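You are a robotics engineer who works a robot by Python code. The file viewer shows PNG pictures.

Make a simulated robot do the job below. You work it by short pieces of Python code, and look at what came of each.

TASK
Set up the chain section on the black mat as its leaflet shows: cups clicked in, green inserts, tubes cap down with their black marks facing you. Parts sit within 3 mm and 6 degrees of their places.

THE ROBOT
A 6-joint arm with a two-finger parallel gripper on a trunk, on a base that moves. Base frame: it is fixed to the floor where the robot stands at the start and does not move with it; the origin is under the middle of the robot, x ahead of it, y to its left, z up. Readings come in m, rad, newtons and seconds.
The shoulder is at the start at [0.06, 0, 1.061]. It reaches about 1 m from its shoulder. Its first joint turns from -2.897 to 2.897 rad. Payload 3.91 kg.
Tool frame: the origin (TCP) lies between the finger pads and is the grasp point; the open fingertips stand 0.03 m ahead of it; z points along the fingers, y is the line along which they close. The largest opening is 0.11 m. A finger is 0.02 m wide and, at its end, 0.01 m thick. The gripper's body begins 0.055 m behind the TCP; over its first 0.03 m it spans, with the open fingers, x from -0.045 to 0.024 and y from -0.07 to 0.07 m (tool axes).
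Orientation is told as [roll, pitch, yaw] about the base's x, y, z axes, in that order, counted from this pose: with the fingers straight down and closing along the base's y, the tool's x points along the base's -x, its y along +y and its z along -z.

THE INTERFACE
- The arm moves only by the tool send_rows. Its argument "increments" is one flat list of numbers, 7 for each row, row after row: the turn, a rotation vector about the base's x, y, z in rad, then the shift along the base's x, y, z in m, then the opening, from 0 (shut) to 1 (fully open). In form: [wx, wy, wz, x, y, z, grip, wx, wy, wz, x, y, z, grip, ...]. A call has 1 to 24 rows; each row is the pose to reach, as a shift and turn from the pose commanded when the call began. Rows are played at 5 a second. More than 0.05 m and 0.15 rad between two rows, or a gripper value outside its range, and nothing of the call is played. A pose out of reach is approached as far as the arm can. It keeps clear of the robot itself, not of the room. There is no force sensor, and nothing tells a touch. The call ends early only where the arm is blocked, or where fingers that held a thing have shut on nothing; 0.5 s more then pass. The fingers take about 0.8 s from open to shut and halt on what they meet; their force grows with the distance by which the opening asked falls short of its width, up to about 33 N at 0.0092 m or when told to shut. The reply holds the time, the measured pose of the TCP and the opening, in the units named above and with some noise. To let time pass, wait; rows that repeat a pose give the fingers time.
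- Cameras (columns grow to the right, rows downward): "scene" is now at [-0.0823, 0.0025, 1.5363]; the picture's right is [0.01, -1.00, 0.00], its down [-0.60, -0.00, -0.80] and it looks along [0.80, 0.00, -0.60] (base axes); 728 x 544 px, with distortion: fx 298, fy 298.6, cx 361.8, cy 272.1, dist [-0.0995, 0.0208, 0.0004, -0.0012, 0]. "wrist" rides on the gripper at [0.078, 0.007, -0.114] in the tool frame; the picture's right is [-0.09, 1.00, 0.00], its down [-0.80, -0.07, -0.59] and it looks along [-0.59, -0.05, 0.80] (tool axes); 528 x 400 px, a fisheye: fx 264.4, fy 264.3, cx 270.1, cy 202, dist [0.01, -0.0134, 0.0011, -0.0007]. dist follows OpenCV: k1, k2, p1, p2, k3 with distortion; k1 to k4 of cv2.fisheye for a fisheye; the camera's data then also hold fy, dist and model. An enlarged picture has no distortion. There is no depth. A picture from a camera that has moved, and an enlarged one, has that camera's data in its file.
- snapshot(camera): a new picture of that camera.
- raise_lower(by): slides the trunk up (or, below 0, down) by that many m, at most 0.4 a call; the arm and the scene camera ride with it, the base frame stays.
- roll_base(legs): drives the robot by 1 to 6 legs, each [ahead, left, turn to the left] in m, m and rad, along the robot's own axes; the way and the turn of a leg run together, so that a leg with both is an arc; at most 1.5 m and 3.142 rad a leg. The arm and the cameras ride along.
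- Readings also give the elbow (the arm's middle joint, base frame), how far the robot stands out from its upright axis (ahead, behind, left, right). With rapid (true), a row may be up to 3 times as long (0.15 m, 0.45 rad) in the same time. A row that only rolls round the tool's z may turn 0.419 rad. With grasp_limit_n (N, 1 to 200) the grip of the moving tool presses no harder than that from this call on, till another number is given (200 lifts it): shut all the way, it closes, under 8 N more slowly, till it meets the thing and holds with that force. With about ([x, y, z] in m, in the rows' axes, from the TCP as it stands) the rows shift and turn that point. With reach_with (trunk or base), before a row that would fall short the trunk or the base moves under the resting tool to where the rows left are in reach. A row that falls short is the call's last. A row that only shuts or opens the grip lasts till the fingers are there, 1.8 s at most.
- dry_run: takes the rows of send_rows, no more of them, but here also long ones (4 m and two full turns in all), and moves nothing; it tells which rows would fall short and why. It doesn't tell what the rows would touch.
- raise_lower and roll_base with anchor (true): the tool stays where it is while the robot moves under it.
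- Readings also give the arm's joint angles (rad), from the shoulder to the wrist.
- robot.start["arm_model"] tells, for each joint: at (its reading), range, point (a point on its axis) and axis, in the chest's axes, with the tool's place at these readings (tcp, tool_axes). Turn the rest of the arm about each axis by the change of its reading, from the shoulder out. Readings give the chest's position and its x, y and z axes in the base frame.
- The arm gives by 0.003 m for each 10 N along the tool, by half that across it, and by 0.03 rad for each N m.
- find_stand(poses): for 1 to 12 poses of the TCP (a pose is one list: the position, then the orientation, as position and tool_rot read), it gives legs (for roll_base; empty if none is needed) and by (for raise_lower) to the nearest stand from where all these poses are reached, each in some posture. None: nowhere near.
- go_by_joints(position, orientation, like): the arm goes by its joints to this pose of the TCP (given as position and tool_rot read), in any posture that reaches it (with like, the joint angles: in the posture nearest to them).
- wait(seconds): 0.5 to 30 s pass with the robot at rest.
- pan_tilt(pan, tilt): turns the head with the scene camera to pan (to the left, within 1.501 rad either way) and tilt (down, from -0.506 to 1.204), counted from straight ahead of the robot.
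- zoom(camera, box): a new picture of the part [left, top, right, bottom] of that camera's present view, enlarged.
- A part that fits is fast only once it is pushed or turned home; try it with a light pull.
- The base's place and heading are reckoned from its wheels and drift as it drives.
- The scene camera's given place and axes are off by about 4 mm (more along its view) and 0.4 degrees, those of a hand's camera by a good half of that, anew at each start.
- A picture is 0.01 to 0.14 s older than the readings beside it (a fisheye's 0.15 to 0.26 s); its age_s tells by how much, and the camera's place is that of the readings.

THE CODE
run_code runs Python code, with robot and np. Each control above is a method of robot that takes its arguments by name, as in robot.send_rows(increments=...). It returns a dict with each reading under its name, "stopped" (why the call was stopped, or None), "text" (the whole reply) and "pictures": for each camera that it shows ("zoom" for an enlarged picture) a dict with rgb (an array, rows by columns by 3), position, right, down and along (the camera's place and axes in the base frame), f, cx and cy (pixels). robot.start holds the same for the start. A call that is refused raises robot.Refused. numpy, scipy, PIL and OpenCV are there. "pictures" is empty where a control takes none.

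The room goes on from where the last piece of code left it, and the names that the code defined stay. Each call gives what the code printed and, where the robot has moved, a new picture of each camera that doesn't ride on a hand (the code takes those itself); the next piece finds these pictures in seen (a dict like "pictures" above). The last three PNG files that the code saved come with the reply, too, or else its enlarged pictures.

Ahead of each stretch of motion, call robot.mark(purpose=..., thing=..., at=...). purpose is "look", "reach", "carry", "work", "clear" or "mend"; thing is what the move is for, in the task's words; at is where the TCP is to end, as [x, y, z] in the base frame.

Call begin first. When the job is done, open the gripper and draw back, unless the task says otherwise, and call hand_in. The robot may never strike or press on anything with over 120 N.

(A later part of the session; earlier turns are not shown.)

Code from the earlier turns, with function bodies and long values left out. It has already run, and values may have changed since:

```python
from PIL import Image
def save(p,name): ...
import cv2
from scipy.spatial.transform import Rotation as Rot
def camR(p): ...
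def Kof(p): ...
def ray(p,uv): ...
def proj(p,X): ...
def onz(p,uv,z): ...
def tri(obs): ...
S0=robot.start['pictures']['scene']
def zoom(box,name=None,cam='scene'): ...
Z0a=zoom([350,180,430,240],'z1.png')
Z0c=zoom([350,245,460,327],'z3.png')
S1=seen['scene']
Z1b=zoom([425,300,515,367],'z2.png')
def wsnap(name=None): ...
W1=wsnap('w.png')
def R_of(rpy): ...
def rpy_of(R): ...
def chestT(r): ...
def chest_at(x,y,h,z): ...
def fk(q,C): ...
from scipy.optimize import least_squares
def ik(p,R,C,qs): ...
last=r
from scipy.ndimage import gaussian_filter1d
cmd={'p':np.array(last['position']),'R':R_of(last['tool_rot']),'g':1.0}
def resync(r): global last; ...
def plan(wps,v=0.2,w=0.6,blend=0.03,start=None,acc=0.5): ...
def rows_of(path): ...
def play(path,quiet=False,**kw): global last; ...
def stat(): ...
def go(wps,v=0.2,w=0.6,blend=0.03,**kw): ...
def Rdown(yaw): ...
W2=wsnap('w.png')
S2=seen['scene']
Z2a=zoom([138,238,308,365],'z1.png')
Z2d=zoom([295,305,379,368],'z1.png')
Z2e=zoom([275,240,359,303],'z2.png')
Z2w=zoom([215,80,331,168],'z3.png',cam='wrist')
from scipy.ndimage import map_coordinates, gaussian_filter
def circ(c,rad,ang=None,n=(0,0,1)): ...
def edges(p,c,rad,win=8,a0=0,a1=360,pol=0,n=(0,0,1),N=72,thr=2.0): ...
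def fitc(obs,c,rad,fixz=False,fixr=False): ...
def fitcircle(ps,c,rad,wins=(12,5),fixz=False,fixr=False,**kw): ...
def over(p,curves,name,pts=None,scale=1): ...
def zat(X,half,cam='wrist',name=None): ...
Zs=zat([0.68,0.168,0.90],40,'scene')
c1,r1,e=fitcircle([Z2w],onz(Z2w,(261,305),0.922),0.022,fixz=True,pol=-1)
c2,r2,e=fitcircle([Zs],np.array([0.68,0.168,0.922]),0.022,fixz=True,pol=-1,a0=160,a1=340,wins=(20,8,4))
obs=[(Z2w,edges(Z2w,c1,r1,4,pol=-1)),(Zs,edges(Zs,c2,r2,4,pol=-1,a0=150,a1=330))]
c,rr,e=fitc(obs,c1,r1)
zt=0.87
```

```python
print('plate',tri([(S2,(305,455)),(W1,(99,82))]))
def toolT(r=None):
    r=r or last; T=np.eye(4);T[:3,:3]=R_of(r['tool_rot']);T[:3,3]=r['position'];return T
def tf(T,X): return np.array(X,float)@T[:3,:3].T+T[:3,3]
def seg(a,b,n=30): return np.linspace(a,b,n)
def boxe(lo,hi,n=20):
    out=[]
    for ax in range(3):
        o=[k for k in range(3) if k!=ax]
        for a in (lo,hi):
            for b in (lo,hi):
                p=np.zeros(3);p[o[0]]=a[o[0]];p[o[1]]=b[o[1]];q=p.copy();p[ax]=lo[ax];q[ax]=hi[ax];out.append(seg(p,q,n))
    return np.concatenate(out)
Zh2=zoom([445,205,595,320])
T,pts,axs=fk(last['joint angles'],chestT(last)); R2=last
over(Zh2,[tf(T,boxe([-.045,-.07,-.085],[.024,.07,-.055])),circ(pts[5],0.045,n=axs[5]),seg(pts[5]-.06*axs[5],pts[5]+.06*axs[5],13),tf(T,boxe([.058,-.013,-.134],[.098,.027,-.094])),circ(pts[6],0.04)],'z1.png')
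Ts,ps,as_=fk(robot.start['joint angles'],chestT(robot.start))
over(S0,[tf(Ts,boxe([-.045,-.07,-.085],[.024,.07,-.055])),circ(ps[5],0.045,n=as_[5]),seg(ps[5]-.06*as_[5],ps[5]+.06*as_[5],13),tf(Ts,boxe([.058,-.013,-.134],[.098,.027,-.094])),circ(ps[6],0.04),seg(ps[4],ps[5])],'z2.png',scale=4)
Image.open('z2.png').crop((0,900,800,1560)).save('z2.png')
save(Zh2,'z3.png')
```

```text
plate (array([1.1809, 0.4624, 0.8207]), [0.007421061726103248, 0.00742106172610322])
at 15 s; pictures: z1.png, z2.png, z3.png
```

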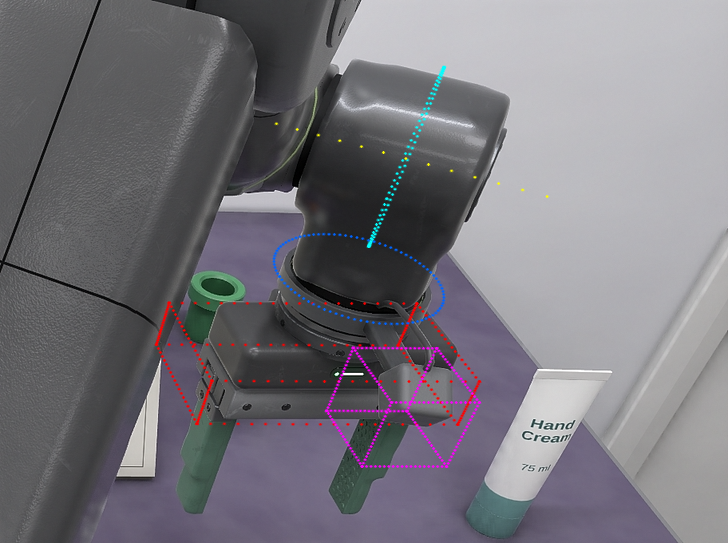

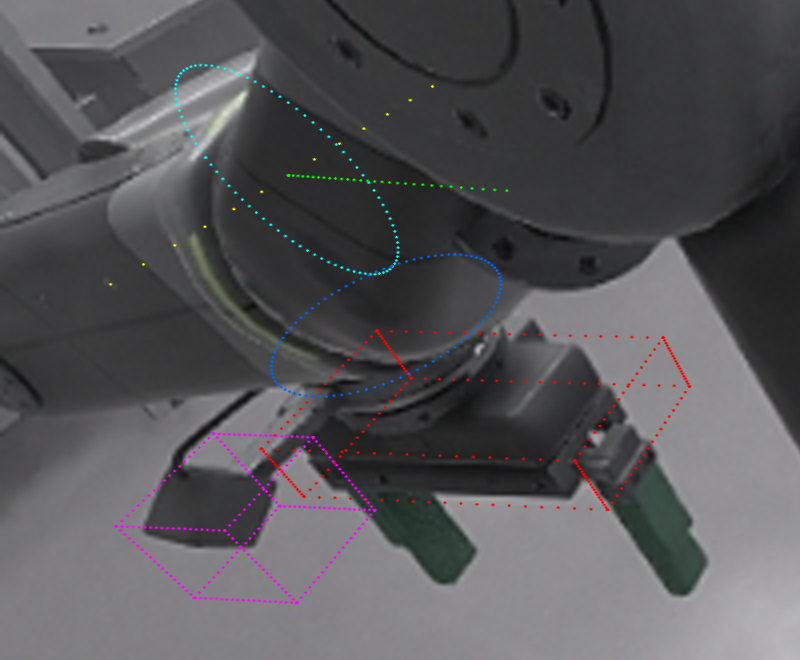

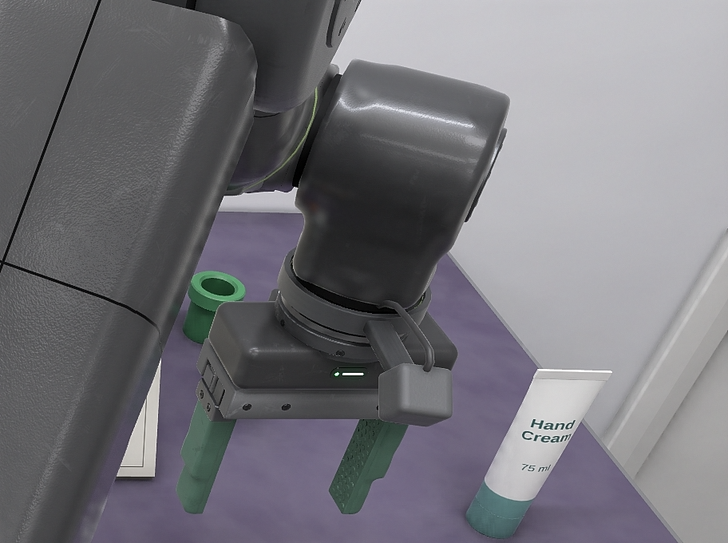

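```python
robot.mark(purpose='reach',thing='cup',at=[0.683,0.168,0.920])
r=go([([0.6825,0.168,0.919],None,0.62)],v=0.1)
W3=wsnap('w.png'); R3=last
Z3w=zat([0.683,0.169,0.922],70,name='z1.png')
c3,r3,e=fitcircle([Z3w],np.array([0.6837,0.1684,0.922]),0.0217,fixz=True,pol=-1,wins=(25,10,4));print(c3,r3,e)
obs=[(Z2w,edges(Z2w,c1,r1,4,pol=-1)),(Z3w,edges(Z3w,c3,r3,4,pol=-1))]
c,rr,e=fitc(obs,c1,r1);print(c,rr,e)
T=toolT(); h=last['opening']/2
over(W3,[circ(c,rr),tf(T,boxe([-.01,h,-.03],[.01,h+.01,.03])),tf(T,boxe([-.01,-h-.01,-.03],[.01,-h,.03]))],'w.png',scale=2)
Z3s=zat([0.68,0.168,0.92],40,'scene','z2.png')
over(Z3s,[circ(c,rr),tf(T,boxe([-.01,h,-.03],[.01,h+.01,.03])),tf(T,boxe([-.01,-h-.01,-.03],[.01,-h,.03]))],'z2.png')
```

```text
t 17.0 pos [0.6759, 0.163, 0.9415] err mm [-6.6 -5.  22.5] rot [-0.083, -0.019, -1.555] rerr [-0.0196  0.0828  0.015 ] open 0.0705 q [0.593, 0.812, 0.0, 1.388, -0.073, 0.881, -0.565] chest [1.0506, 0.6399, 1.0623]
Traceback (most recent call last):
  File "code13", line 28, in fitc
    s=least_squares(f,np.r_[c,rad],loss='cauchy',f_scale=0.2,x_scale=1e-3)
  File "code13", line 27, in f
    return np.r_[np.concatenate([np.linalg.norm(onz(p,e,cc[2])-cc,axis=1)-rr for p,e in obs])*1000,1e-3*(x-np.r_[c,rad])]
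                                                ~~~^^^^^^^^^^^
  File "code2", line 24, in onz
    d=np.atleast_2d(ray(p,uv)); o=np.array(p['position']); X=o+d*((z-o[2])/d[:,2])[:,None]
                    ~~~^^^^^^
  File "code2", line 12, in ray
    else: n=cv2.undistortPoints(uv,K,np.zeros(5))
            ~~~~~~~~~~~~~~~~~~~^^^^^^^^^^^^^^^^^^
cv2.error: OpenCV(4.12.0) /io/opencv/modules/calib3d/src/undistort.dispatch.cpp:347: error: (-215:Assertion failed) CV_IS_MAT(_src) && CV_IS_MAT(_dst) && (_src->rows == 1 || _src->cols == 1) && (_dst->rows == 1 || _dst->cols == 1) && _src->cols + _src->rows - 1 == _dst->rows + _dst->cols - 1 && (CV_MAT_TYPE(_src->type) == CV_32FC2 || CV_MAT_TYPE(_src->type) == CV_64FC2) && (CV_MAT_TYPE(_dst->type) == CV_32FC2 || CV_MAT_TYPE(_dst->type) == CV_64FC2) in function 'cvUndistortPointsInternal'
at 17 s; pictures: scene, w.png, z1.png
```

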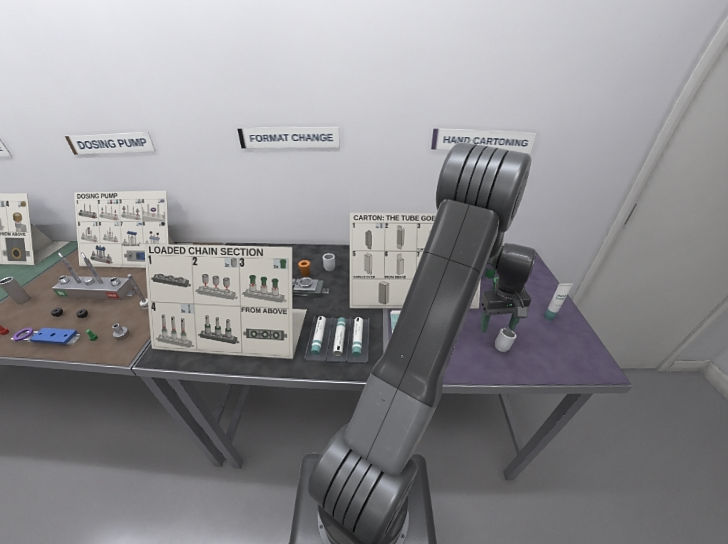

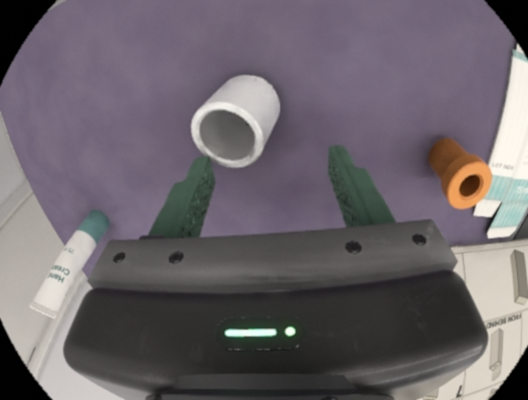

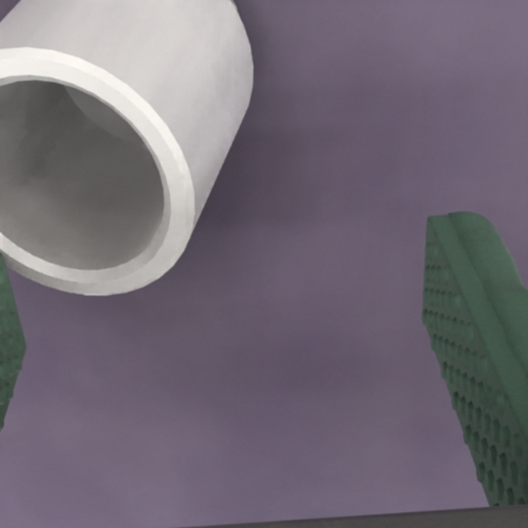

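```python
print(last['text'])
r=robot.snapshot(camera='wrist'); print(r['text']); print({k:v for k,v in r.items() if k not in('pictures','text')})
W4=r['pictures']['wrist']; print({k:v for k,v in W4.items() if k!='rgb'})
Z4w=zoom([165,60,325,220],'z1.png','wrist')
Z4s=zoom([455,290,555,365],'z2.png')
Z4t=zoom([400,200,620,365],'z3.png')
print(plan([([0.6825,0.168,0.919],None,0.62)],v=0.1,start=(np.array([0.68,0.168,1.01]),Rdown(-np.pi/2),0.72)))
```

```text
t: 17.0
position: [0.6759, 0.163, 0.9415]
tool_rot: [-0.083, -0.019, -1.555]
opening: 0.0705
joint angles: [0.593, 0.812, 0.0, 1.388, -0.073, 0.881, -0.565]
elbow: [0.8933, 0.3476, 1.3938]
joints allow a turn about the tool's z of: [3.491, -2.269]
trunk travel left (down, up): [-0.476, 0.064]
robot x, y, heading: [1.0476, 0.6384, -1.571]
stands out: [0.565, 0.28, 0.28, 0.426]
chest position: [1.0506, 0.6399, 1.0623]
chest axes: [[-0.0004, -1.0, 0.0006], [1.0, -0.0004, -0.0001], [0.0001, 0.0006, 1.0]]
head pan, tilt: [0.007, 0.646]
taken
{'stopped': None, 'taken': ''}
{'position': array([0.6922, 0.2432, 1.0538]), 'right': array([ 0.9942, -0.0722, -0.0799]), 'down': array([-0.008 , -0.7894,  0.6139]), 'along': array([-0.1074, -0.6097, -0.7853]), 'f': 264.4, 'cx': 270.1, 'cy': 202.0, 'fy': 264.3, 'dist': array([ 0.01  , -0.0134,  0.0011, -0.0007]), 'model': 'fisheye', 'age_s': 0.184}
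[(array([0.6801, 0.168 , 1.0069]), array([[-0.,  1.,  0.],
       [ 1.,  0.,  0.],
       [ 0.,  0., -1.]]), 0.7165859921841399), (array([0.6803, 0.168 , 0.9976]), array([[-0.,  1.,  0.],
       [ 1.,  0.,  0.],
       [ 0.,  0., -1.]]), 0.7063439687365596), (array([0.6808, 0.168 , 0.9821]), array([[-0.,  1.,  0.],
       [ 1.,  0.,  0.],
       [ 0.,  0., -1.]]), 0.6893655415082068), (array([0.6813, 0.168 , 0.9645]), array([[-0.,  1.,  0.],
       [ 1.,  0.,  0.],
       [ 0.,  0., -1.]]), 0.6699999999999999), (array([0.6817, 0.168 , 0.9469]), array([[-0.,  1.,  0.],
       [ 1.,  0.,  0.],
       [ 0.,  0., -1.]]), 0.6506344584917931), (array([0.6822, 0.168 , 0.9314]), array([[-0.,  1.,  0.],
       [ 1.,  0.,  0.],
       [ 0.,  0., -1.]]), 0.6336560312634404), (array([0.6824, 0.168 , 0.9221]), array([[-0.,  1.,  0.],
       [ 1.,  0.,  0.],
       [ 0.,  0., -1.]]), 0.6234140078158601), (array([0.6825, 0.168 , 0.919 ]), array([[-0.,  1.,  0.],
       [ 1.,  0.,  0.],
       [ 0.,  0., -1.]]), 0.62)]
at 17 s; pictures: z1.png, z2.png, z3.png
```

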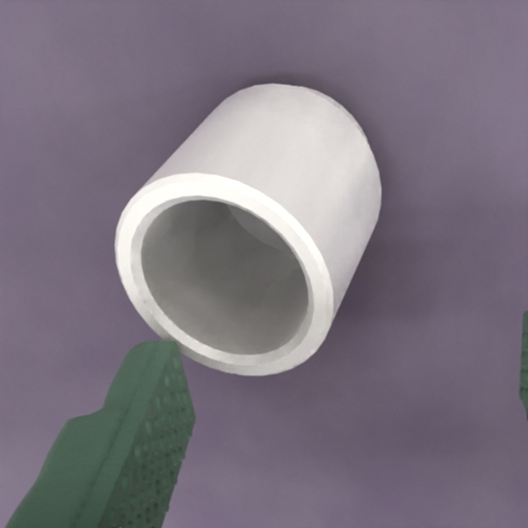

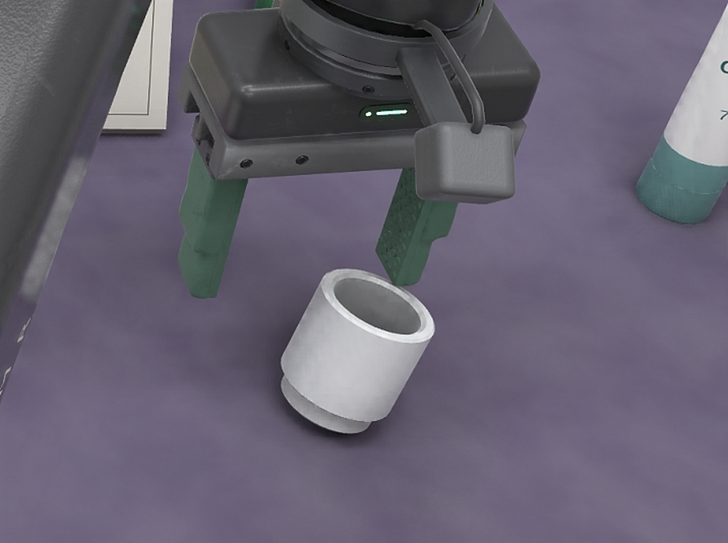

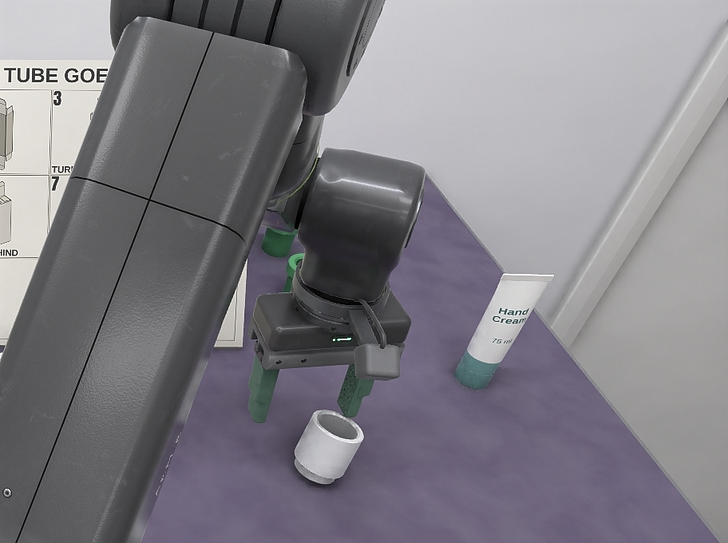

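```python
top=tri([(Z4w,(225,273)),(Z4s,(378,305))]); print(top)
print('foot',onz(Z4s,(326,404),0.875),onz(Z4s,(326,404),0.87))
def fit_tilt(obs,c,rad,n):
    def f(x):
        cc=x[:3];nn=np.array([x[3],x[4],1.]);nn/=np.linalg.norm(nn);o=[]
        for p,e in obs:
            d=ray(p,e);O=np.array(p['position']);X=O+d*(((cc-O)@nn)/(d@nn))[:,None];o.append(np.linalg.norm(X-cc,axis=1)-rad)
        return np.concatenate(o)*1000
    s=least_squares(f,np.r_[c,n[0]/n[2],n[1]/n[2]],loss='cauchy',f_scale=0.3,x_scale=[1e-3]*3+[.05]*2)
    nn=np.array([s.x[3],s.x[4],1.]);return s.x[:3],nn/np.linalg.norm(nn),np.median(np.abs(s.fun))
ew=np.array([(115,250),(135,195),(190,173),(260,192),(315,245),(334,300),(315,355),(260,376),(210,368),(135,305)],float)
es=np.array([(321,287),(335,270),(365,270),(410,292),(435,325),(420,342),(385,338),(340,315)],float)
ct,n,e=fit_tilt([(Z4w,ew),(Z4s,es)],top[0],0.0217,(-.2,-.2,1));print(ct,n,np.degrees(np.arccos(n[2])),e,ct-0.053*n)
```

```text
(array([0.6566, 0.1937, 0.9329]), [0.00043912450368063793, 0.00043912450368075796])
foot [0.661  0.1966 0.875 ] [0.6581 0.1926 0.87  ]
[0.653  0.189  0.9275] [-0.1353 -0.1466  0.9799] 11.507084697503037 0.43501872523351615 [0.6602 0.1968 0.8756]
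at 17 s; pictures: none, as the robot has not moved
```

```python
robot.mark(purpose='mend',thing='cup',at=[0.6825,0.168,0.972])
r=go([([0.6825,0.168,0.972],None,None)],v=0.04)
print(r['text'])
W5=wsnap('w.png')
Z5w=zat([0.66,0.195,0.915],70,name='z1.png')
Z5s=zat([0.665,0.19,0.915],40,'scene','z2.png')
```

```text
t 19.5 pos [0.682, 0.1677, 0.9713] err mm [-0.5 -0.3 -0.7] rot [0.0, -0.002, -1.57] rerr [-0.002  -0.      0.0008] open 0.0682 q [0.611, 0.768, 0.0, 1.34, 0.0, 1.031, -0.611] chest [1.0487, 0.6389, 1.0609]
t: 19.5
position: [0.682, 0.1677, 0.9713]
tool_rot: [0.0, -0.002, -1.57]
opening: 0.0682
joint angles: [0.611, 0.768, 0.0, 1.34, 0.0, 1.031, -0.611]
elbow: [0.9005, 0.3632, 1.4034]
joints allow a turn about the tool's z of: [3.491, -2.269]
trunk travel left (down, up): [-0.476, 0.064]
robot x, y, heading: [1.0477, 0.6385, -1.571]
stands out: [0.566, 0.28, 0.28, 0.424]
chest position: [1.0487, 0.6389, 1.0609]
chest axes: [[-0.0004, -1.0, -0.0011], [1.0, -0.0004, 0.0012], [-0.0012, -0.0011, 1.0]]
head pan, tilt: [0.007, 0.646]
at 19 s; pictures: scene, w.png, z1.png, z2.png
```

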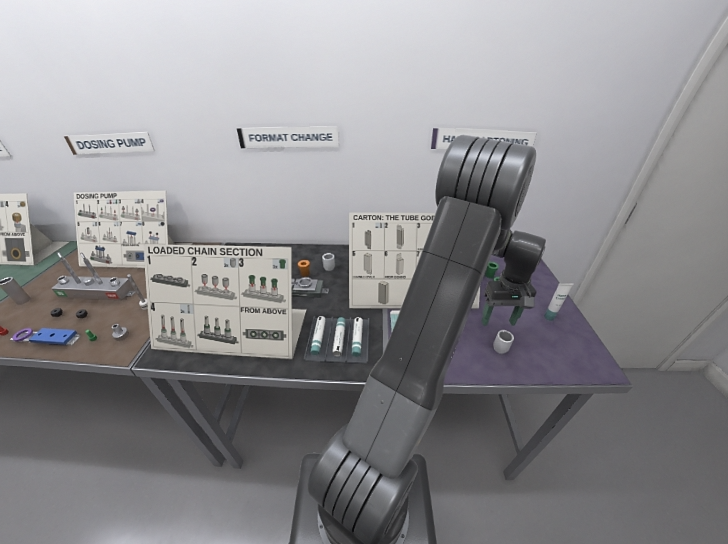

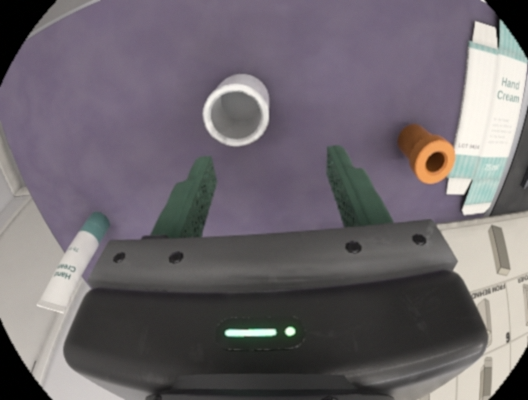

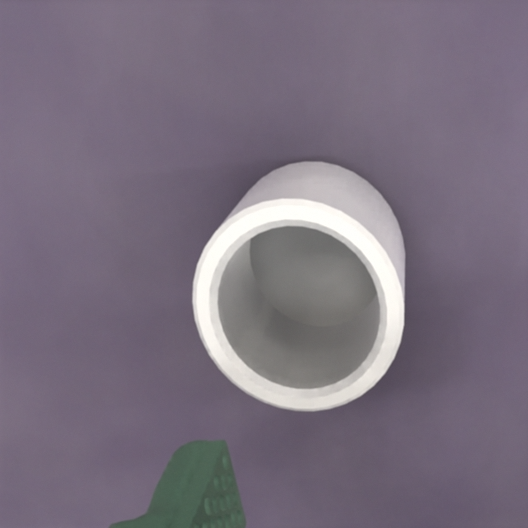

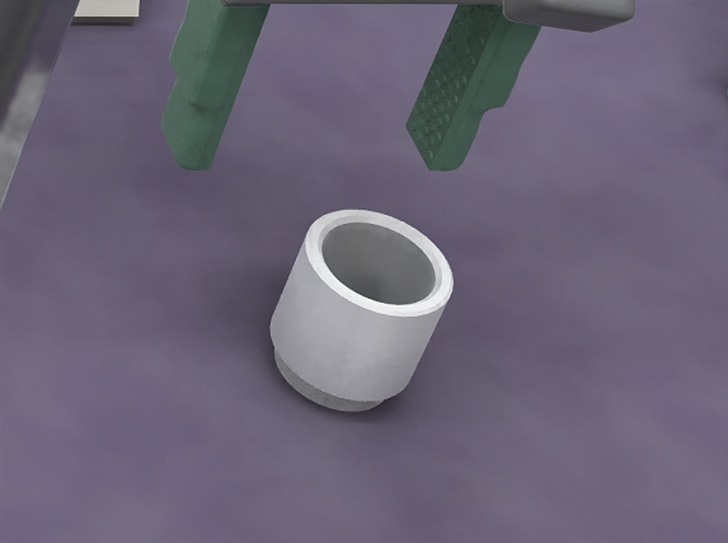

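```python
R5=last
c5,r5,e=fitcircle([Z5w],onz(Z5w,(298,305),0.922),0.0217,fixz=True,pol=-1);print(c5,r5,e)
c6,r6,e=fitcircle([Z5s],onz(Z5s,(379,263),0.922),0.0217,fixz=True,pol=-1,a0=150,a1=330,wins=(8,4));print(c6,r6,e)
T=toolT(); h=last['opening']/2
F=lambda T,h:[tf(T,boxe([-.01,h,-.03],[.01,h+.01,.03])),tf(T,boxe([-.01,-h-.01,-.03],[.01,-h,.03]))]
Z5f=zoom([150,90,400,290],None,'wrist')
over(Z5f,F(T,h),'z1.png',scale=2)
over(Z5s,F(T,h)+[circ(c5,r5)],'z2.png')
def camInTool(p,r=None):
    T=toolT(r); return T[:3,:3].T@(np.array(p['position'])-T[:3,3]),T[:3,:3].T@camR(p)
print(camInTool(W5),camInTool(W2,R2),camInTool(Z5w),camInTool(Z5f))
print(tri([(W2,(418,144)),(W5,(433,162)),(W4,(470,185))]),tri([(W2,(418,144)),(Z1b,(162,198))]))
```

```text
[0.6632 0.1952 0.922 ] 0.021616763591765554 0.05036911141153254
[0.661  0.1941 0.922 ] 0.021816832904282296 0.019165024017398988
(array([ 0.0781,  0.0087, -0.1161]), array([[-0.0899, -0.8022, -0.5902],
       [ 0.9959, -0.071 , -0.0552],
       [ 0.0023, -0.5928,  0.8053]])) (array([ 0.078 ,  0.0071, -0.1131]), array([[-0.088 , -0.8008, -0.5924],
       [ 0.9962, -0.0721, -0.0504],
       [-0.0024, -0.5946,  0.8041]])) (array([ 0.0781,  0.0087, -0.1161]), array([[-0.0899, -0.8022, -0.5902],
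       [ 0.9959, -0.071 , -0.0552],
       [ 0.0023, -0.5928,  0.8053]])) (array([ 0.0781,  0.0087, -0.1161]), array([[-0.0899, -0.8022, -0.5902],
       [ 0.9959, -0.071 , -0.0552],
       [ 0.0023, -0.5928,  0.8053]]))
(array([0.8234, 0.1454, 0.9091]), [0.0011743887968328425, 0.0018672803793890085, 0.0006975365885873851]) (array([0.8191, 0.1494, 0.9186]), [0.0005359242219099264, 0.0005359242219098444])
at 19 s; pictures: z1.png, z2.png
```

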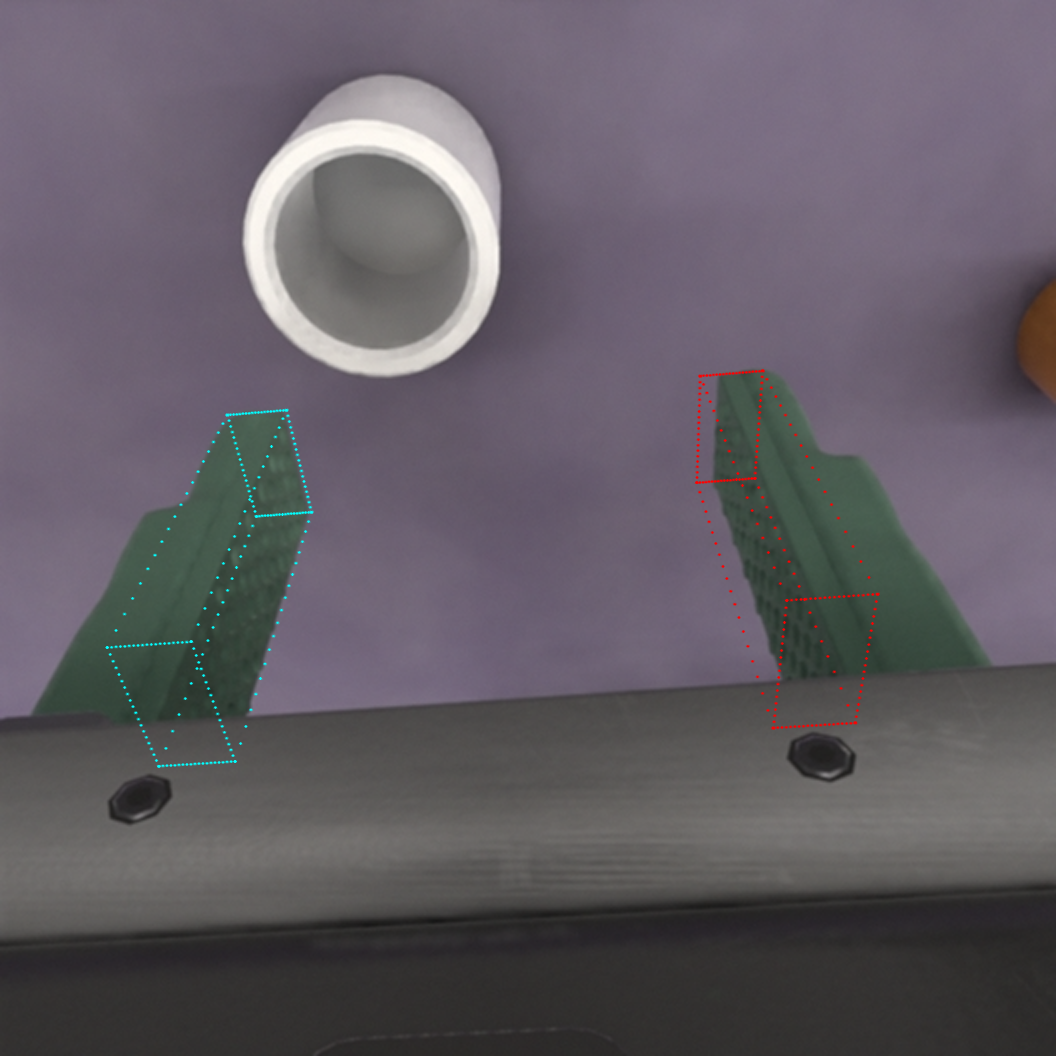

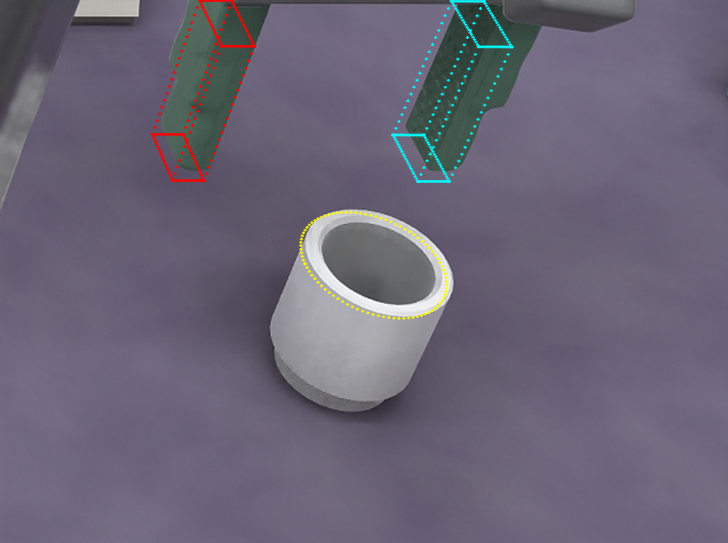

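```python
CAL=[]
def wz(X,half=60,name=None):
    p=zat(X,half,'wrist',name)
    CAL.append((np.array(p['position']),camR(p),toolT(),cmd['p'].copy(),cmd['R'].copy()))
    return p
robot.mark(purpose='mend',thing='cup',at=[0.6624,0.195,0.919])
r=go([([0.6624,0.195,0.970],None,0.72),([0.6624,0.195,0.960],None,0.72)],v=0.08,blend=0.01)
Z=wz([0.663,0.195,0.915],65,'z1.png')
c7,r7,e=fitcircle([Z],c5,0.0217,fixz=True,pol=-1);print(c7,r7,e)
print(fitc([(Z5w,edges(Z5w,c5,r5,4,pol=-1)),(Z,edges(Z,c7,r7,4,pol=-1))],c5,r5))
Z6w=Z
if np.linalg.norm(c7-c5)<0.004 and e<0.15:
    robot.mark(purpose='reach',thing='cup',at=[0.6624,0.195,0.919])
    r=go([([0.6624,0.195,0.919],None,0.62)],v=0.06)
    Z7w=wz([0.663,0.195,0.915],75,'z2.png')
    c8,r8,e=fitcircle([Z7w],c7,0.0217,fixz=True,pol=-1,a0=-30,a1=210,wins=(20,8,4));print(c8,r8,e)
    print(fitc([(Z5w,edges(Z5w,c5,r5,4,pol=-1)),(Z,edges(Z,c7,r7,4,pol=-1)),(Z7w,edges(Z7w,c8,r8,4,pol=-1,a0=-30,a1=210))],c5,r5))
```

```text
t 21.0 pos [0.6619, 0.1947, 0.9606] err mm [-0.5 -0.3  0.6] rot [0.001, 0.002, -1.571] rerr [ 0.002  -0.001  -0.0002] open 0.0792 q [0.67, 0.777, 0.0, 1.367, 0.0, 1.0, -0.67] chest [1.0487, 0.639, 1.0609]
[0.6618 0.1955 0.922 ] 0.021435425131432668 0.025898533205906404
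(array([0.6625, 0.1939, 0.9178]), np.float64(0.022169569150080854), np.float64(0.16747230887572892))
t 22.8 pos [0.6611, 0.1954, 0.9191] err mm [-1.3  0.4  0.1] rot [0.0, -0.001, -1.569] rerr [-0.001  -0.      0.0018] open 0.0676 q [0.672, 0.84, 0.0, 1.391, 0.003, 0.908, -0.674] chest [1.0486, 0.639, 1.0609]
[0.6619 0.1962 0.922 ] 0.02132517907175335 0.05521155557884627
(array([0.6617, 0.1935, 0.9179]), np.float64(0.02203135740589003), np.float64(0.11202279401377642))
at 23 s; pictures: scene, z1.png, z2.png
```

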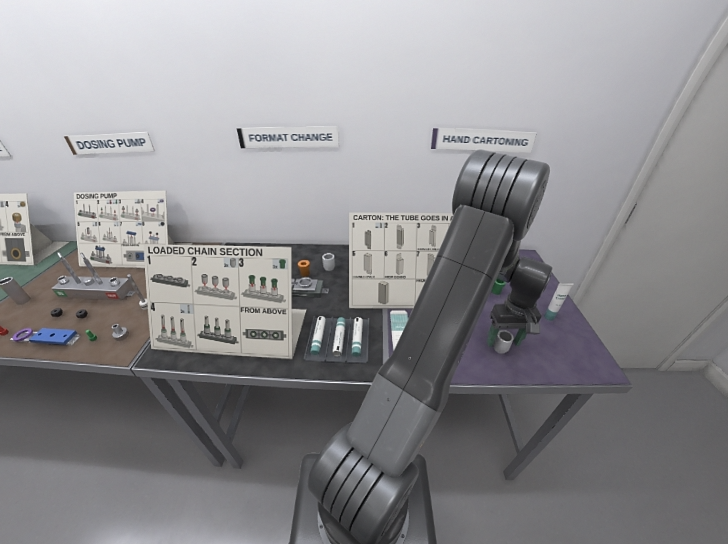

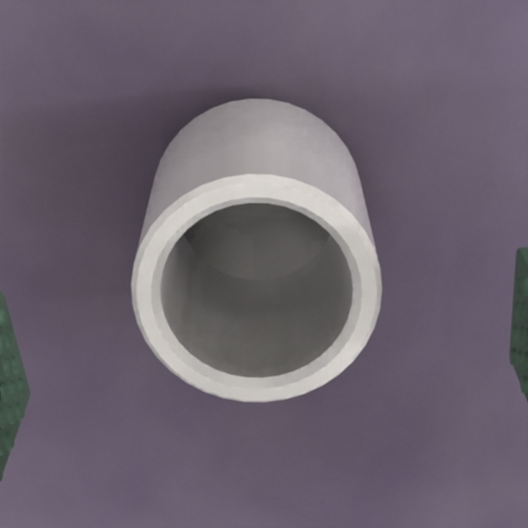

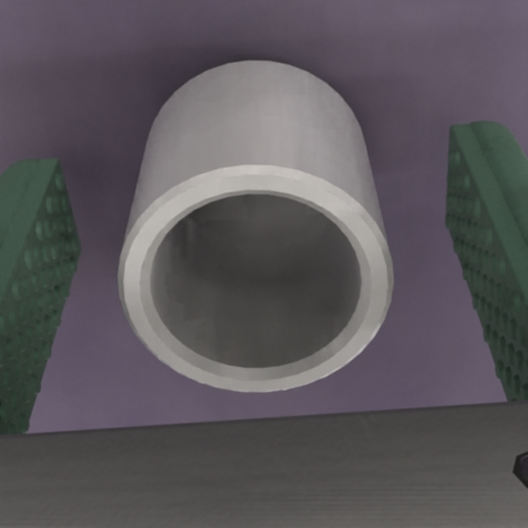

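```python
def grip(g,p=None,**kw):
    return play([(cmd['p'].copy() if p is None else np.array(p,float),cmd['R'].copy(),g)],**kw)
r=play([(np.array([0.662,0.1937,0.919]),cmd['R'],0.5),(np.array([0.662,0.1937,0.919]),cmd['R'],0.0)])
Z8w=wz([0.663,0.195,0.915],75,'z2.png')
c9,r9,e=fitcircle([Z8w],np.array([0.6617,0.1935,0.918]),0.022,fixr=True,pol=-1,wins=(12,6,4));print(c9,r9,e)
for i in range(3): print(wsnap()['position'])
for a in CAL: print(a[2][:3,:3].T@(a[0]-a[2][:3,3]),a[4].T@(a[0]-a[3]),Rot.from_matrix(a[4].T@a[1]).as_rotvec())
# --- clearance model
def quad(a,b,c,d,st=0.008):
    a,b,c,d=map(np.array,(a,b,c,d));n=int(np.linalg.norm(b-a)/st)+2;m=int(np.linalg.norm(d-a)/st)+2
    return np.concatenate([np.linspace(a+(d-a)*t,b+(c-b)*t,n) for t in np.linspace(0,1,m)])
def leaflet(b0,b1,t0,t1):
    b0,b1,t0,t1=map(np.array,(b0,b1,t0,t1));back=(t0-b0)*[1,1,0];back/=np.linalg.norm(back)
    out=[quad(b0,b1,t1,t0),quad(b0,b1,b1+back*.19,b0+back*.19)]
    for s in (0.25,0.75):
        b=b0+(b1-b0)*s;t=b+(t0-b0)*0.8;out.append(quad(b,b+back*.18,t,t))
    return np.concatenate(out)
from scipy.spatial import cKDTree
OBS={'black':leaflet([1.240,0.2276,0.87],[1.6594,0.2075,0.87],[1.2332,0.0755,1.132],[1.6524,0.055,1.132]),
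     'purple':leaflet([0.6726,0.0295,0.87],[1.0936,0.029,0.87],[0.6724,-0.1222,1.132],[1.092,-0.1254,1.132]),
     'wall':quad([0,-0.315,0.87],[2,-0.385,0.87],[2,-0.385,1.6],[0,-0.315,1.6],0.015)}
TREES={k:cKDTree(v) for k,v in OBS.items()}
def spheres(q,C,g=0.7):
    T,pts,ax=fk(q,C);S=[]
    def cap(a,b,r,nm,n=6):
        for p in np.linspace(a,b,n):S.append((p,r,nm))
    h=g*0.055
    for s in(-1,1):
        cap(tf(T,[0,s*(h+.005),0.022]),tf(T,[0,s*(h+.007),-0.05]),0.012,'finger')
    for x in(-0.028,0.007):
        for z in (-0.07,-0.088): cap(tf(T,[x,-.055,z]),tf(T,[x,.055,z]),0.021,'body',8)
    cap(tf(T,[0.085,0.007,-0.124]),tf(T,[0.085,0.007,-0.124]),0.023,'cam',1)
    cap(tf(T,[0.04,0.005,-0.125]),tf(T,[0.08,0.007,-0.135]),0.016,'cam',3)
    cap(tf(T,[0,0,-0.11]),pts[5],0.043,'flange')
    left=ax[5]
    cap(pts[5]-0.015*left,pts[5]+0.075*left,0.046,'wrist')
    fa=ax[4]
    cap(pts[5]+0.07*left,pts[5]+0.07*left-0.17*fa,0.04,'foreoff',8)
    cap(pts[5],pts[4],0.045,'fore',12); cap(pts[4],pts[3],0.06,'fore')
    cap(pts[3],pts[1],0.065,'upper',12)
    return S
def clear(q,C,g=0.7,trees=None):
    S=spheres(q,C,g);P=np.array([s[0] for s in S]);Rr=np.array([s[1] for s in S]);o={}
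    for k,t in (trees or TREES).items():
        d=t.query(P)[0]-Rr;i=np.argmin(d);o[k]=(round(float(d[i]),3),S[i][2])
    return o
def check(path,C=None,q=None,verbose=False):
    C=chestT(last) if C is None else C; q=np.array(last['joint angles']) if q is None else q; worst={};me=0;mdq=0
    for i,(p,R,g) in enumerate(path):
        qn,e=ik(p,R,C,q);me=max(me,e);mdq=max(mdq,np.abs(qn-q).max());q=qn
        o=clear(q,C,max(g,0.4))
        if verbose: print(i,p,q,o)
        for k in o:
            if k not in worst or o[k][0]<worst[k][0]: worst[k]=o[k]+(i,)
    print('n',len(path),'ikerr %.4f'%me,'maxdq %.2f'%mdq,worst,'q end',q); return q
for base in [(1.20,0.54),(1.12,0.54),(1.28,0.54)]:
    C=chest_at(*base,-np.pi/2,1.12)
    for nm,p in [('r1',[1.245,-.058,.945]),('r2',[1.325,-.06,.945]),('r3',[1.405,-.062,.945]),('B',[1.178,-.187,.919]),('C',[1.353,-.19,.919])]:
        for yaw in (-np.pi,-np.pi/2):
            q,e=ik(np.array(p),Rdown(yaw),C,[0,.8,0,1.3,0,1,-(yaw+np.pi/2)]);print(base,nm,round(yaw,2),round(e,4),q,clear(q,C))
```

```text
t 23.8 pos [0.661, 0.1931, 0.9192] err mm [-1.  -0.6  0.2] rot [0.002, 0.001, -1.569] rerr [ 0.001  -0.002   0.0018] open 0.0427 q [0.67, 0.843, 0.0, 1.386, 0.003, 0.915, -0.672] chest [1.0486, 0.639, 1.0609]
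[0.6635 0.1929 0.9186] 0.022 0.03596803443347597
[0.6699 0.2713 1.0339]
[0.6699 0.2713 1.0339]
[0.6699 0.2713 1.0339]
[ 0.0777  0.0073 -0.1144] [ 0.0772  0.0067 -0.1152] [-0.483  -0.524   1.5993]
[ 0.0782  0.0078 -0.1146] [ 0.0787  0.0064 -0.1146] [-0.4844 -0.5273  1.5974]
[ 0.0783  0.0093 -0.1146] [ 0.0776  0.0079 -0.1149] [-0.4831 -0.5231  1.5986]
(1.2, 0.54) r1 -3.14 0.0 [-0.2068  0.8917  0.      1.417  -0.0017  0.833   1.7787] {'black': (0.052, 'foreoff'), 'purple': (0.103, 'body'), 'wall': (0.223, 'body')}
(1.2, 0.54) r1 -1.57 0.0 [-0.2068  0.8917  0.      1.417  -0.0017  0.833   0.2079] {'black': (0.05, 'cam'), 'purple': (0.076, 'body'), 'wall': (0.249, 'body')}
(1.2, 0.54) r2 -3.14 0.0 [-0.3475  0.9141  0.      1.3661 -0.0016  0.8618  1.9193] {'black': (0.044, 'foreoff'), 'purple': (0.181, 'wrist'), 'wall': (0.224, 'body')}
(1.2, 0.54) r2 -1.57 0.0 [-0.3475  0.914   0.      1.3661 -0.0016  0.8617  0.3486] {'black': (0.044, 'foreoff'), 'purple': (0.156, 'body'), 'wall': (0.25, 'wrist')}
(1.2, 0.54) r3 -3.14 0.0 [-0.4763  0.9544  0.      1.2745 -0.0015  0.9131  2.048 ] {'black': (0.037, 'foreoff'), 'purple': (0.259, 'wrist'), 'wall': (0.225, 'body')}
(1.2, 0.54) r3 -1.57 0.0 [-0.4763  0.9544  0.      1.2746 -0.0015  0.9131  0.4772] {'black': (0.037, 'foreoff'), 'purple': (0.236, 'body'), 'wall': (0.249, 'wrist')}
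(1.2, 0.54) B -3.14 0.0 [-0.0667  1.1514  0.      0.9207 -0.0015  1.0694  1.6381] {'black': (0.058, 'fore'), 'purple': (0.049, 'wrist'), 'wall': (0.092, 'body')}
(1.2, 0.54) B -1.57 0.0 [-0.0667  1.1514  0.      0.9208 -0.0015  1.0694  0.0674] {'black': (0.058, 'fore'), 'purple': (0.044, 'finger'), 'wall': (0.118, 'body')}
(1.2, 0.54) C -3.14 0.0 [-0.3212  1.1943  0.      0.8241 -0.0014  1.1234  1.8926] {'black': (0.042, 'fore'), 'purple': (0.21, 'wrist'), 'wall': (0.096, 'body')}
(1.2, 0.54) C -1.57 0.0 [-0.3212  1.1943  0.      0.8242 -0.0014  1.1234  0.3218] {'black': (0.042, 'fore'), 'purple': (0.208, 'finger'), 'wall': (0.121, 'wrist')}
(1.12, 0.54) r1 -3.14 0.0 [-0.3487  0.9111  0.      1.3729 -0.0016  0.8579  1.9206] {'black': (0.046, 'foreoff'), 'purple': (0.103, 'body'), 'wall': (0.223, 'body')}
(1.12, 0.54) r1 -1.57 0.0 [-0.3488  0.911   0.      1.373  -0.0016  0.8579  0.3498] {'black': (0.046, 'foreoff'), 'purple': (0.076, 'body'), 'wall': (0.249, 'wrist')}
(1.12, 0.54) r2 -3.14 0.0 [-0.4779  0.9514  0.      1.2814 -0.0015  0.9092  2.0496] {'black': (0.038, 'foreoff'), 'purple': (0.181, 'wrist'), 'wall': (0.224, 'body')}
(1.12, 0.54) r2 -1.57 0.0 [-0.4779  0.9514  0.      1.2815 -0.0015  0.9092  0.4788] {'black': (0.038, 'foreoff'), 'purple': (0.156, 'body'), 'wall': (0.248, 'wrist')}
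(1.12, 0.54) r3 -3.14 0.0 [-0.5925  1.0106  0.      1.1485 -0.0013  0.9832  2.164 ] {'black': (0.03, 'foreoff'), 'purple': (0.26, 'wrist'), 'wall': (0.225, 'body')}
(1.12, 0.54) r3 -1.57 0.0 [-0.5925  1.0105  0.      1.1485 -0.0013  0.9832  0.5932] {'black': (0.03, 'foreoff'), 'purple': (0.236, 'body'), 'wall': (0.247, 'wrist')}
(1.12, 0.54) B -3.14 0.0 [-0.186   1.1563  0.      0.91   -0.0014  1.0754  1.7575] {'black': (0.059, 'fore'), 'purple': (0.049, 'fore'), 'wall': (0.092, 'body')}
(1.12, 0.54) B -1.57 0.0 [-0.1861  1.1562  0.      0.9101 -0.0014  1.0754  0.1867] {'black': (0.059, 'fore'), 'purple': (0.044, 'finger'), 'wall': (0.118, 'body')}
(1.12, 0.54) C -3.14 0.0 [-0.4283  1.2461  0.      0.708  -0.0013  1.1879  1.9995] {'black': (0.028, 'fore'), 'purple': (0.205, 'fore'), 'wall': (0.096, 'body')}
(1.12, 0.54) C -1.57 0.0 [-0.4283  1.246   0.      0.7081 -0.0013  1.1879  0.4288] {'black': (0.028, 'fore'), 'purple': (0.205, 'fore'), 'wall': (0.12, 'wrist')}
(1.28, 0.54) r1 -3.14 0.0 [-0.0585  0.8901  0.      1.4202 -0.0017  0.8312  1.6305] {'black': (0.056, 'fore'), 'purple': (0.103, 'body'), 'wall': (0.223, 'body')}
(1.28, 0.54) r1 -1.57 0.0 [-0.0586  0.8901  0.      1.4203 -0.0017  0.8312  0.0597] {'black': (0.05, 'cam'), 'purple': (0.076, 'body'), 'wall': (0.249, 'body')}
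(1.28, 0.54) r2 -3.14 0.0 [-0.206   0.8947  0.      1.4101 -0.0017  0.8369  1.7779] {'black': (0.05, 'foreoff'), 'purple': (0.181, 'wrist'), 'wall': (0.224, 'body')}
(1.28, 0.54) r2 -1.57 0.0 [-0.206   0.8947  0.      1.4102 -0.0017  0.8369  0.2072] {'black': (0.048, 'cam'), 'purple': (0.156, 'body'), 'wall': (0.25, 'body')}
(1.28, 0.54) r3 -3.14 0.0 [-0.3463  0.9171  0.      1.3592 -0.0016  0.8656  1.9181] {'black': (0.043, 'foreoff'), 'purple': (0.259, 'wrist'), 'wall': (0.225, 'body')}
(1.28, 0.54) r3 -1.57 0.0 [-0.3463  0.9171  0.      1.3592 -0.0016  0.8656  0.3473] {'black': (0.043, 'foreoff'), 'purple': (0.236, 'body'), 'wall': (0.25, 'wrist')}
(1.28, 0.54) B -3.14 0.0 [ 0.0532  1.1661  0.      0.887  -0.0014  1.0883  1.5182] {'black': (0.056, 'fore'), 'purple': (0.048, 'wrist'), 'wall': (0.092, 'body')}
(1.28, 0.54) B -1.57 0.0 [ 0.0532  1.1661  0.      0.8871 -0.0014  1.0883 -0.0525] {'black': (0.056, 'fore'), 'purple': (0.044, 'finger'), 'wall': (0.118, 'body')}
(1.28, 0.54) C -3.14 0.0 [-0.2072  1.1655  0.      0.8891 -0.0014  1.0871  1.7786] {'black': (0.051, 'fore'), 'purple': (0.21, 'wrist'), 'wall': (0.096, 'body')}
(1.28, 0.54) C -1.57 0.0 [-0.2072  1.1655  0.      0.8891 -0.0014  1.0871  0.2078] {'black': (0.051, 'fore'), 'purple': (0.208, 'finger'), 'wall': (0.121, 'body')}
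at 24 s; pictures: scene, z2.png
```

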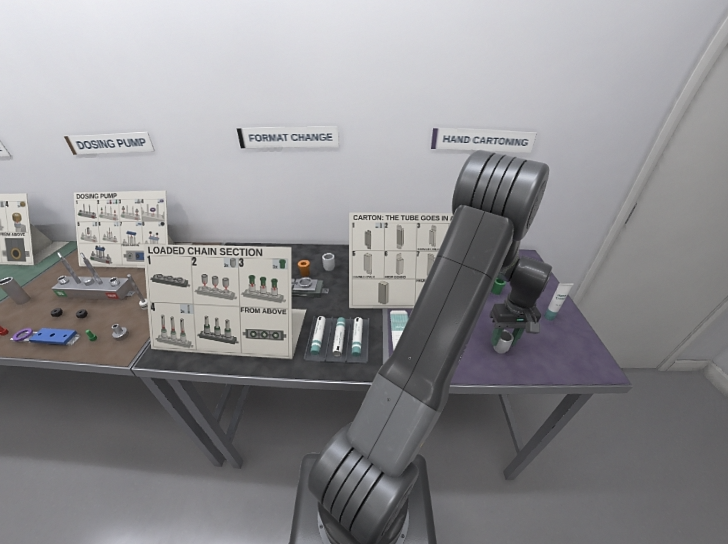

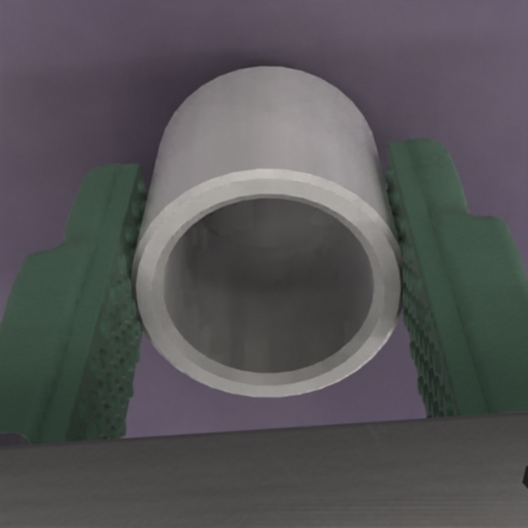

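```python
robot.mark(purpose='carry',thing='cup',at=[1.325,-0.06,0.945])
r=robot.raise_lower(by=0.06); last=r; cmd['p']=cmd['p']+[0,0,0.06]; stat(); print(r['trunk travel left (down, up)'])
path=plan([([0.69,0.19,1.04],None,None),([0.85,0.16,1.16],None,None),([1.0,0.15,1.21],None,None)],v=0.22,blend=0.06)
check(path)
r=play(path)
S3=robot.snapshot(camera='scene')['pictures']['scene']; W6=wsnap('w.png'); R6=last
```

```text
t 25.1 pos [0.6611, 0.1942, 0.9782] err mm [-0.9  0.5 -0.8] rot [0.002, 0.001, -1.569] rerr [ 0.001  -0.002   0.0018] open 0.0427 q [0.67, 0.845, 0.0, 1.384, 0.003, 0.915, -0.672] chest [1.048, 0.6391, 1.1219]
[-0.536, 0.004]
n 13 ikerr 0.0000 maxdq 0.09 {'black': (0.214, 'finger', 12), 'purple': (0.177, 'finger', 0), 'wall': (0.439, 'wrist', 5)} q end [-0.0453  0.318   0.      1.4823 -0.0028  1.3402  0.0456]
t 28.7 pos [0.9975, 0.1512, 1.209] err mm [-2.5  1.2 -1. ] rot [0.002, 0.001, -1.569] rerr [ 0.001  -0.002   0.0018] open 0.0427 q [-0.03, 0.318, 0.0, 1.482, 0.003, 1.344, 0.03] chest [1.0495, 0.6385, 1.1206]
at 29 s; pictures: scene, w.png
```

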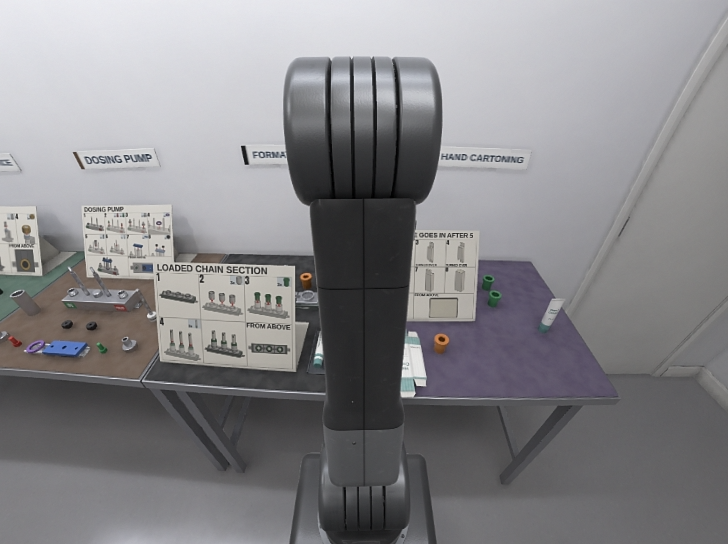

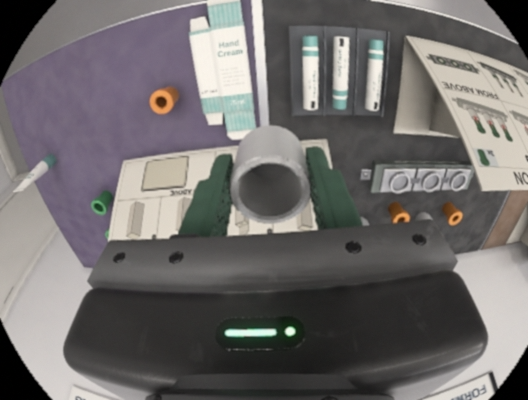

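```python
Z6a=zoom([355,130,495,250],'z1.png','wrist')
Z6b=zoom([285,15,400,125],'z2.png','wrist')
Z6c=zoom([370,20,528,200],'z3.png','wrist')
print('leaflet top corner',tri([(W6,(481.5,190.5)),(Z2a,(662,48))]),'bottom',tri([(W6,(405,36)),(Z2a,(664,494))]),'back',tri([(W6,(394,132.5)),(Z2d,(106,39))]))
print('ring1',tri([(W6,(401,182)),(Z2e,(266,358))]))
print('edge',onz(W6,[(60,22),(140,1)],0.866),onz(S3,[(143,381),(300,392),(430,398),(617,399)],0.866))
```

```text
leaflet top corner (array([1.2323, 0.081 , 1.1325]), [0.000275787563008636, 0.0002757875630084468]) bottom (array([1.2404, 0.2289, 0.8727]), [0.0011124558139130195, 0.0011124558139126467]) back (array([1.2305, 0.042 , 0.8751]), [0.001056349175519218, 0.0010563491755194532])
ring1 (array([ 1.2421, -0.0458,  0.9178]), [0.0007416909603223006, 0.0007416909603223109])
edge [[0.6075 0.3641 0.866 ]
 [0.7957 0.333  0.866 ]] [[1.6786 0.2733 0.866 ]
 [1.2192 0.2887 0.866 ]
 [0.8724 0.3049 0.866 ]
 [0.3492 0.3279 0.866 ]]
at 29 s; pictures: z1.png, z2.png, z3.png
```

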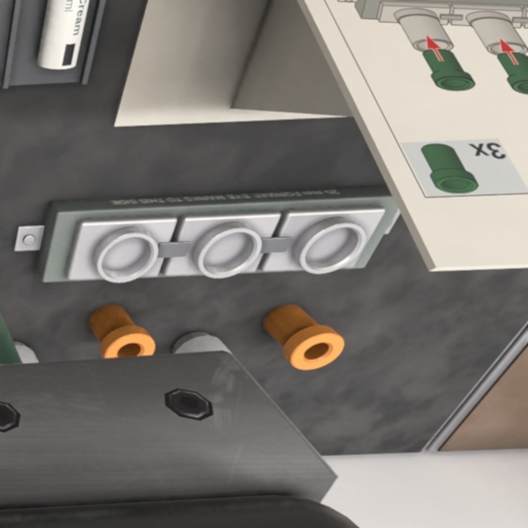

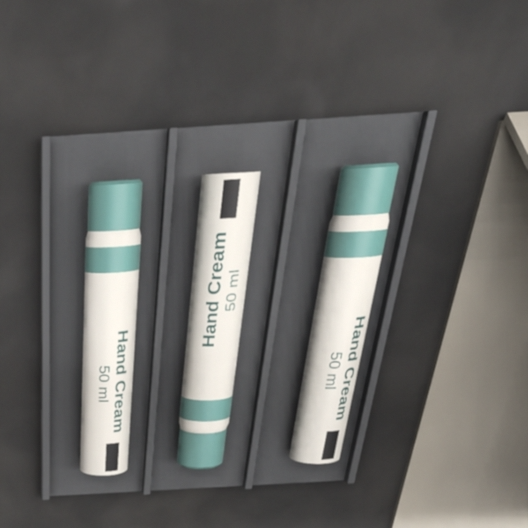

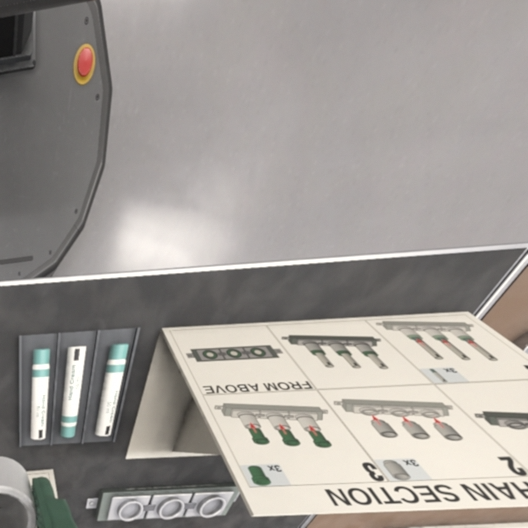

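```python
for z in (0.908,0.916): print(onz(Z6a,[(127,257),(230,253),(333,248)],z))
print('orange',onz(Z6a,[(129,346),(317,350)],0.916))
r=robot.roll_base(legs=[[0.09,0.16,0]]); resync(r); cmd['R']=Rdown(-np.pi/2); print(r['text'])
W7=wsnap('w.png'); R7=last; S4=robot.snapshot(camera='scene')['pictures']['scene']
Z7a=wz([1.33,-0.05,0.91],70,'z1.png')
Z7b=wz([1.12,0.16,0.885],60,'z2.png')
```

```text
[[ 1.2481 -0.0562  0.908 ]
 [ 1.3285 -0.0598  0.908 ]
 [ 1.408  -0.0625  0.908 ]]
[[ 1.2435 -0.0507  0.916 ]
 [ 1.3224 -0.0543  0.916 ]
 [ 1.4003 -0.0569  0.916 ]]
orange [[ 1.266  -0.1438  0.916 ]
 [ 1.4306 -0.1636  0.916 ]]
t: 30.1
position: [1.1653, 0.058, 1.2098]
tool_rot: [0.002, 0.002, -1.573]
opening: 0.0427
joint angles: [-0.028, 0.316, 0.0, 1.482, 0.003, 1.344, 0.028]
elbow: [1.2183, 0.403, 1.5434]
trunk travel left (down, up): [-0.536, 0.004]
robot x, y, heading: [1.2159, 0.5466, -1.572]
stands out: [0.535, 0.28, 0.281, 0.28]
chest position: [1.2187, 0.5455, 1.1216]
chest axes: [[-0.0024, -1.0, -0.0024], [1.0, -0.0024, -0.0027], [0.0027, -0.0024, 1.0]]
head pan, tilt: [0.007, 0.646]
at 30 s; pictures: scene, w.png, z1.png, z2.png
```

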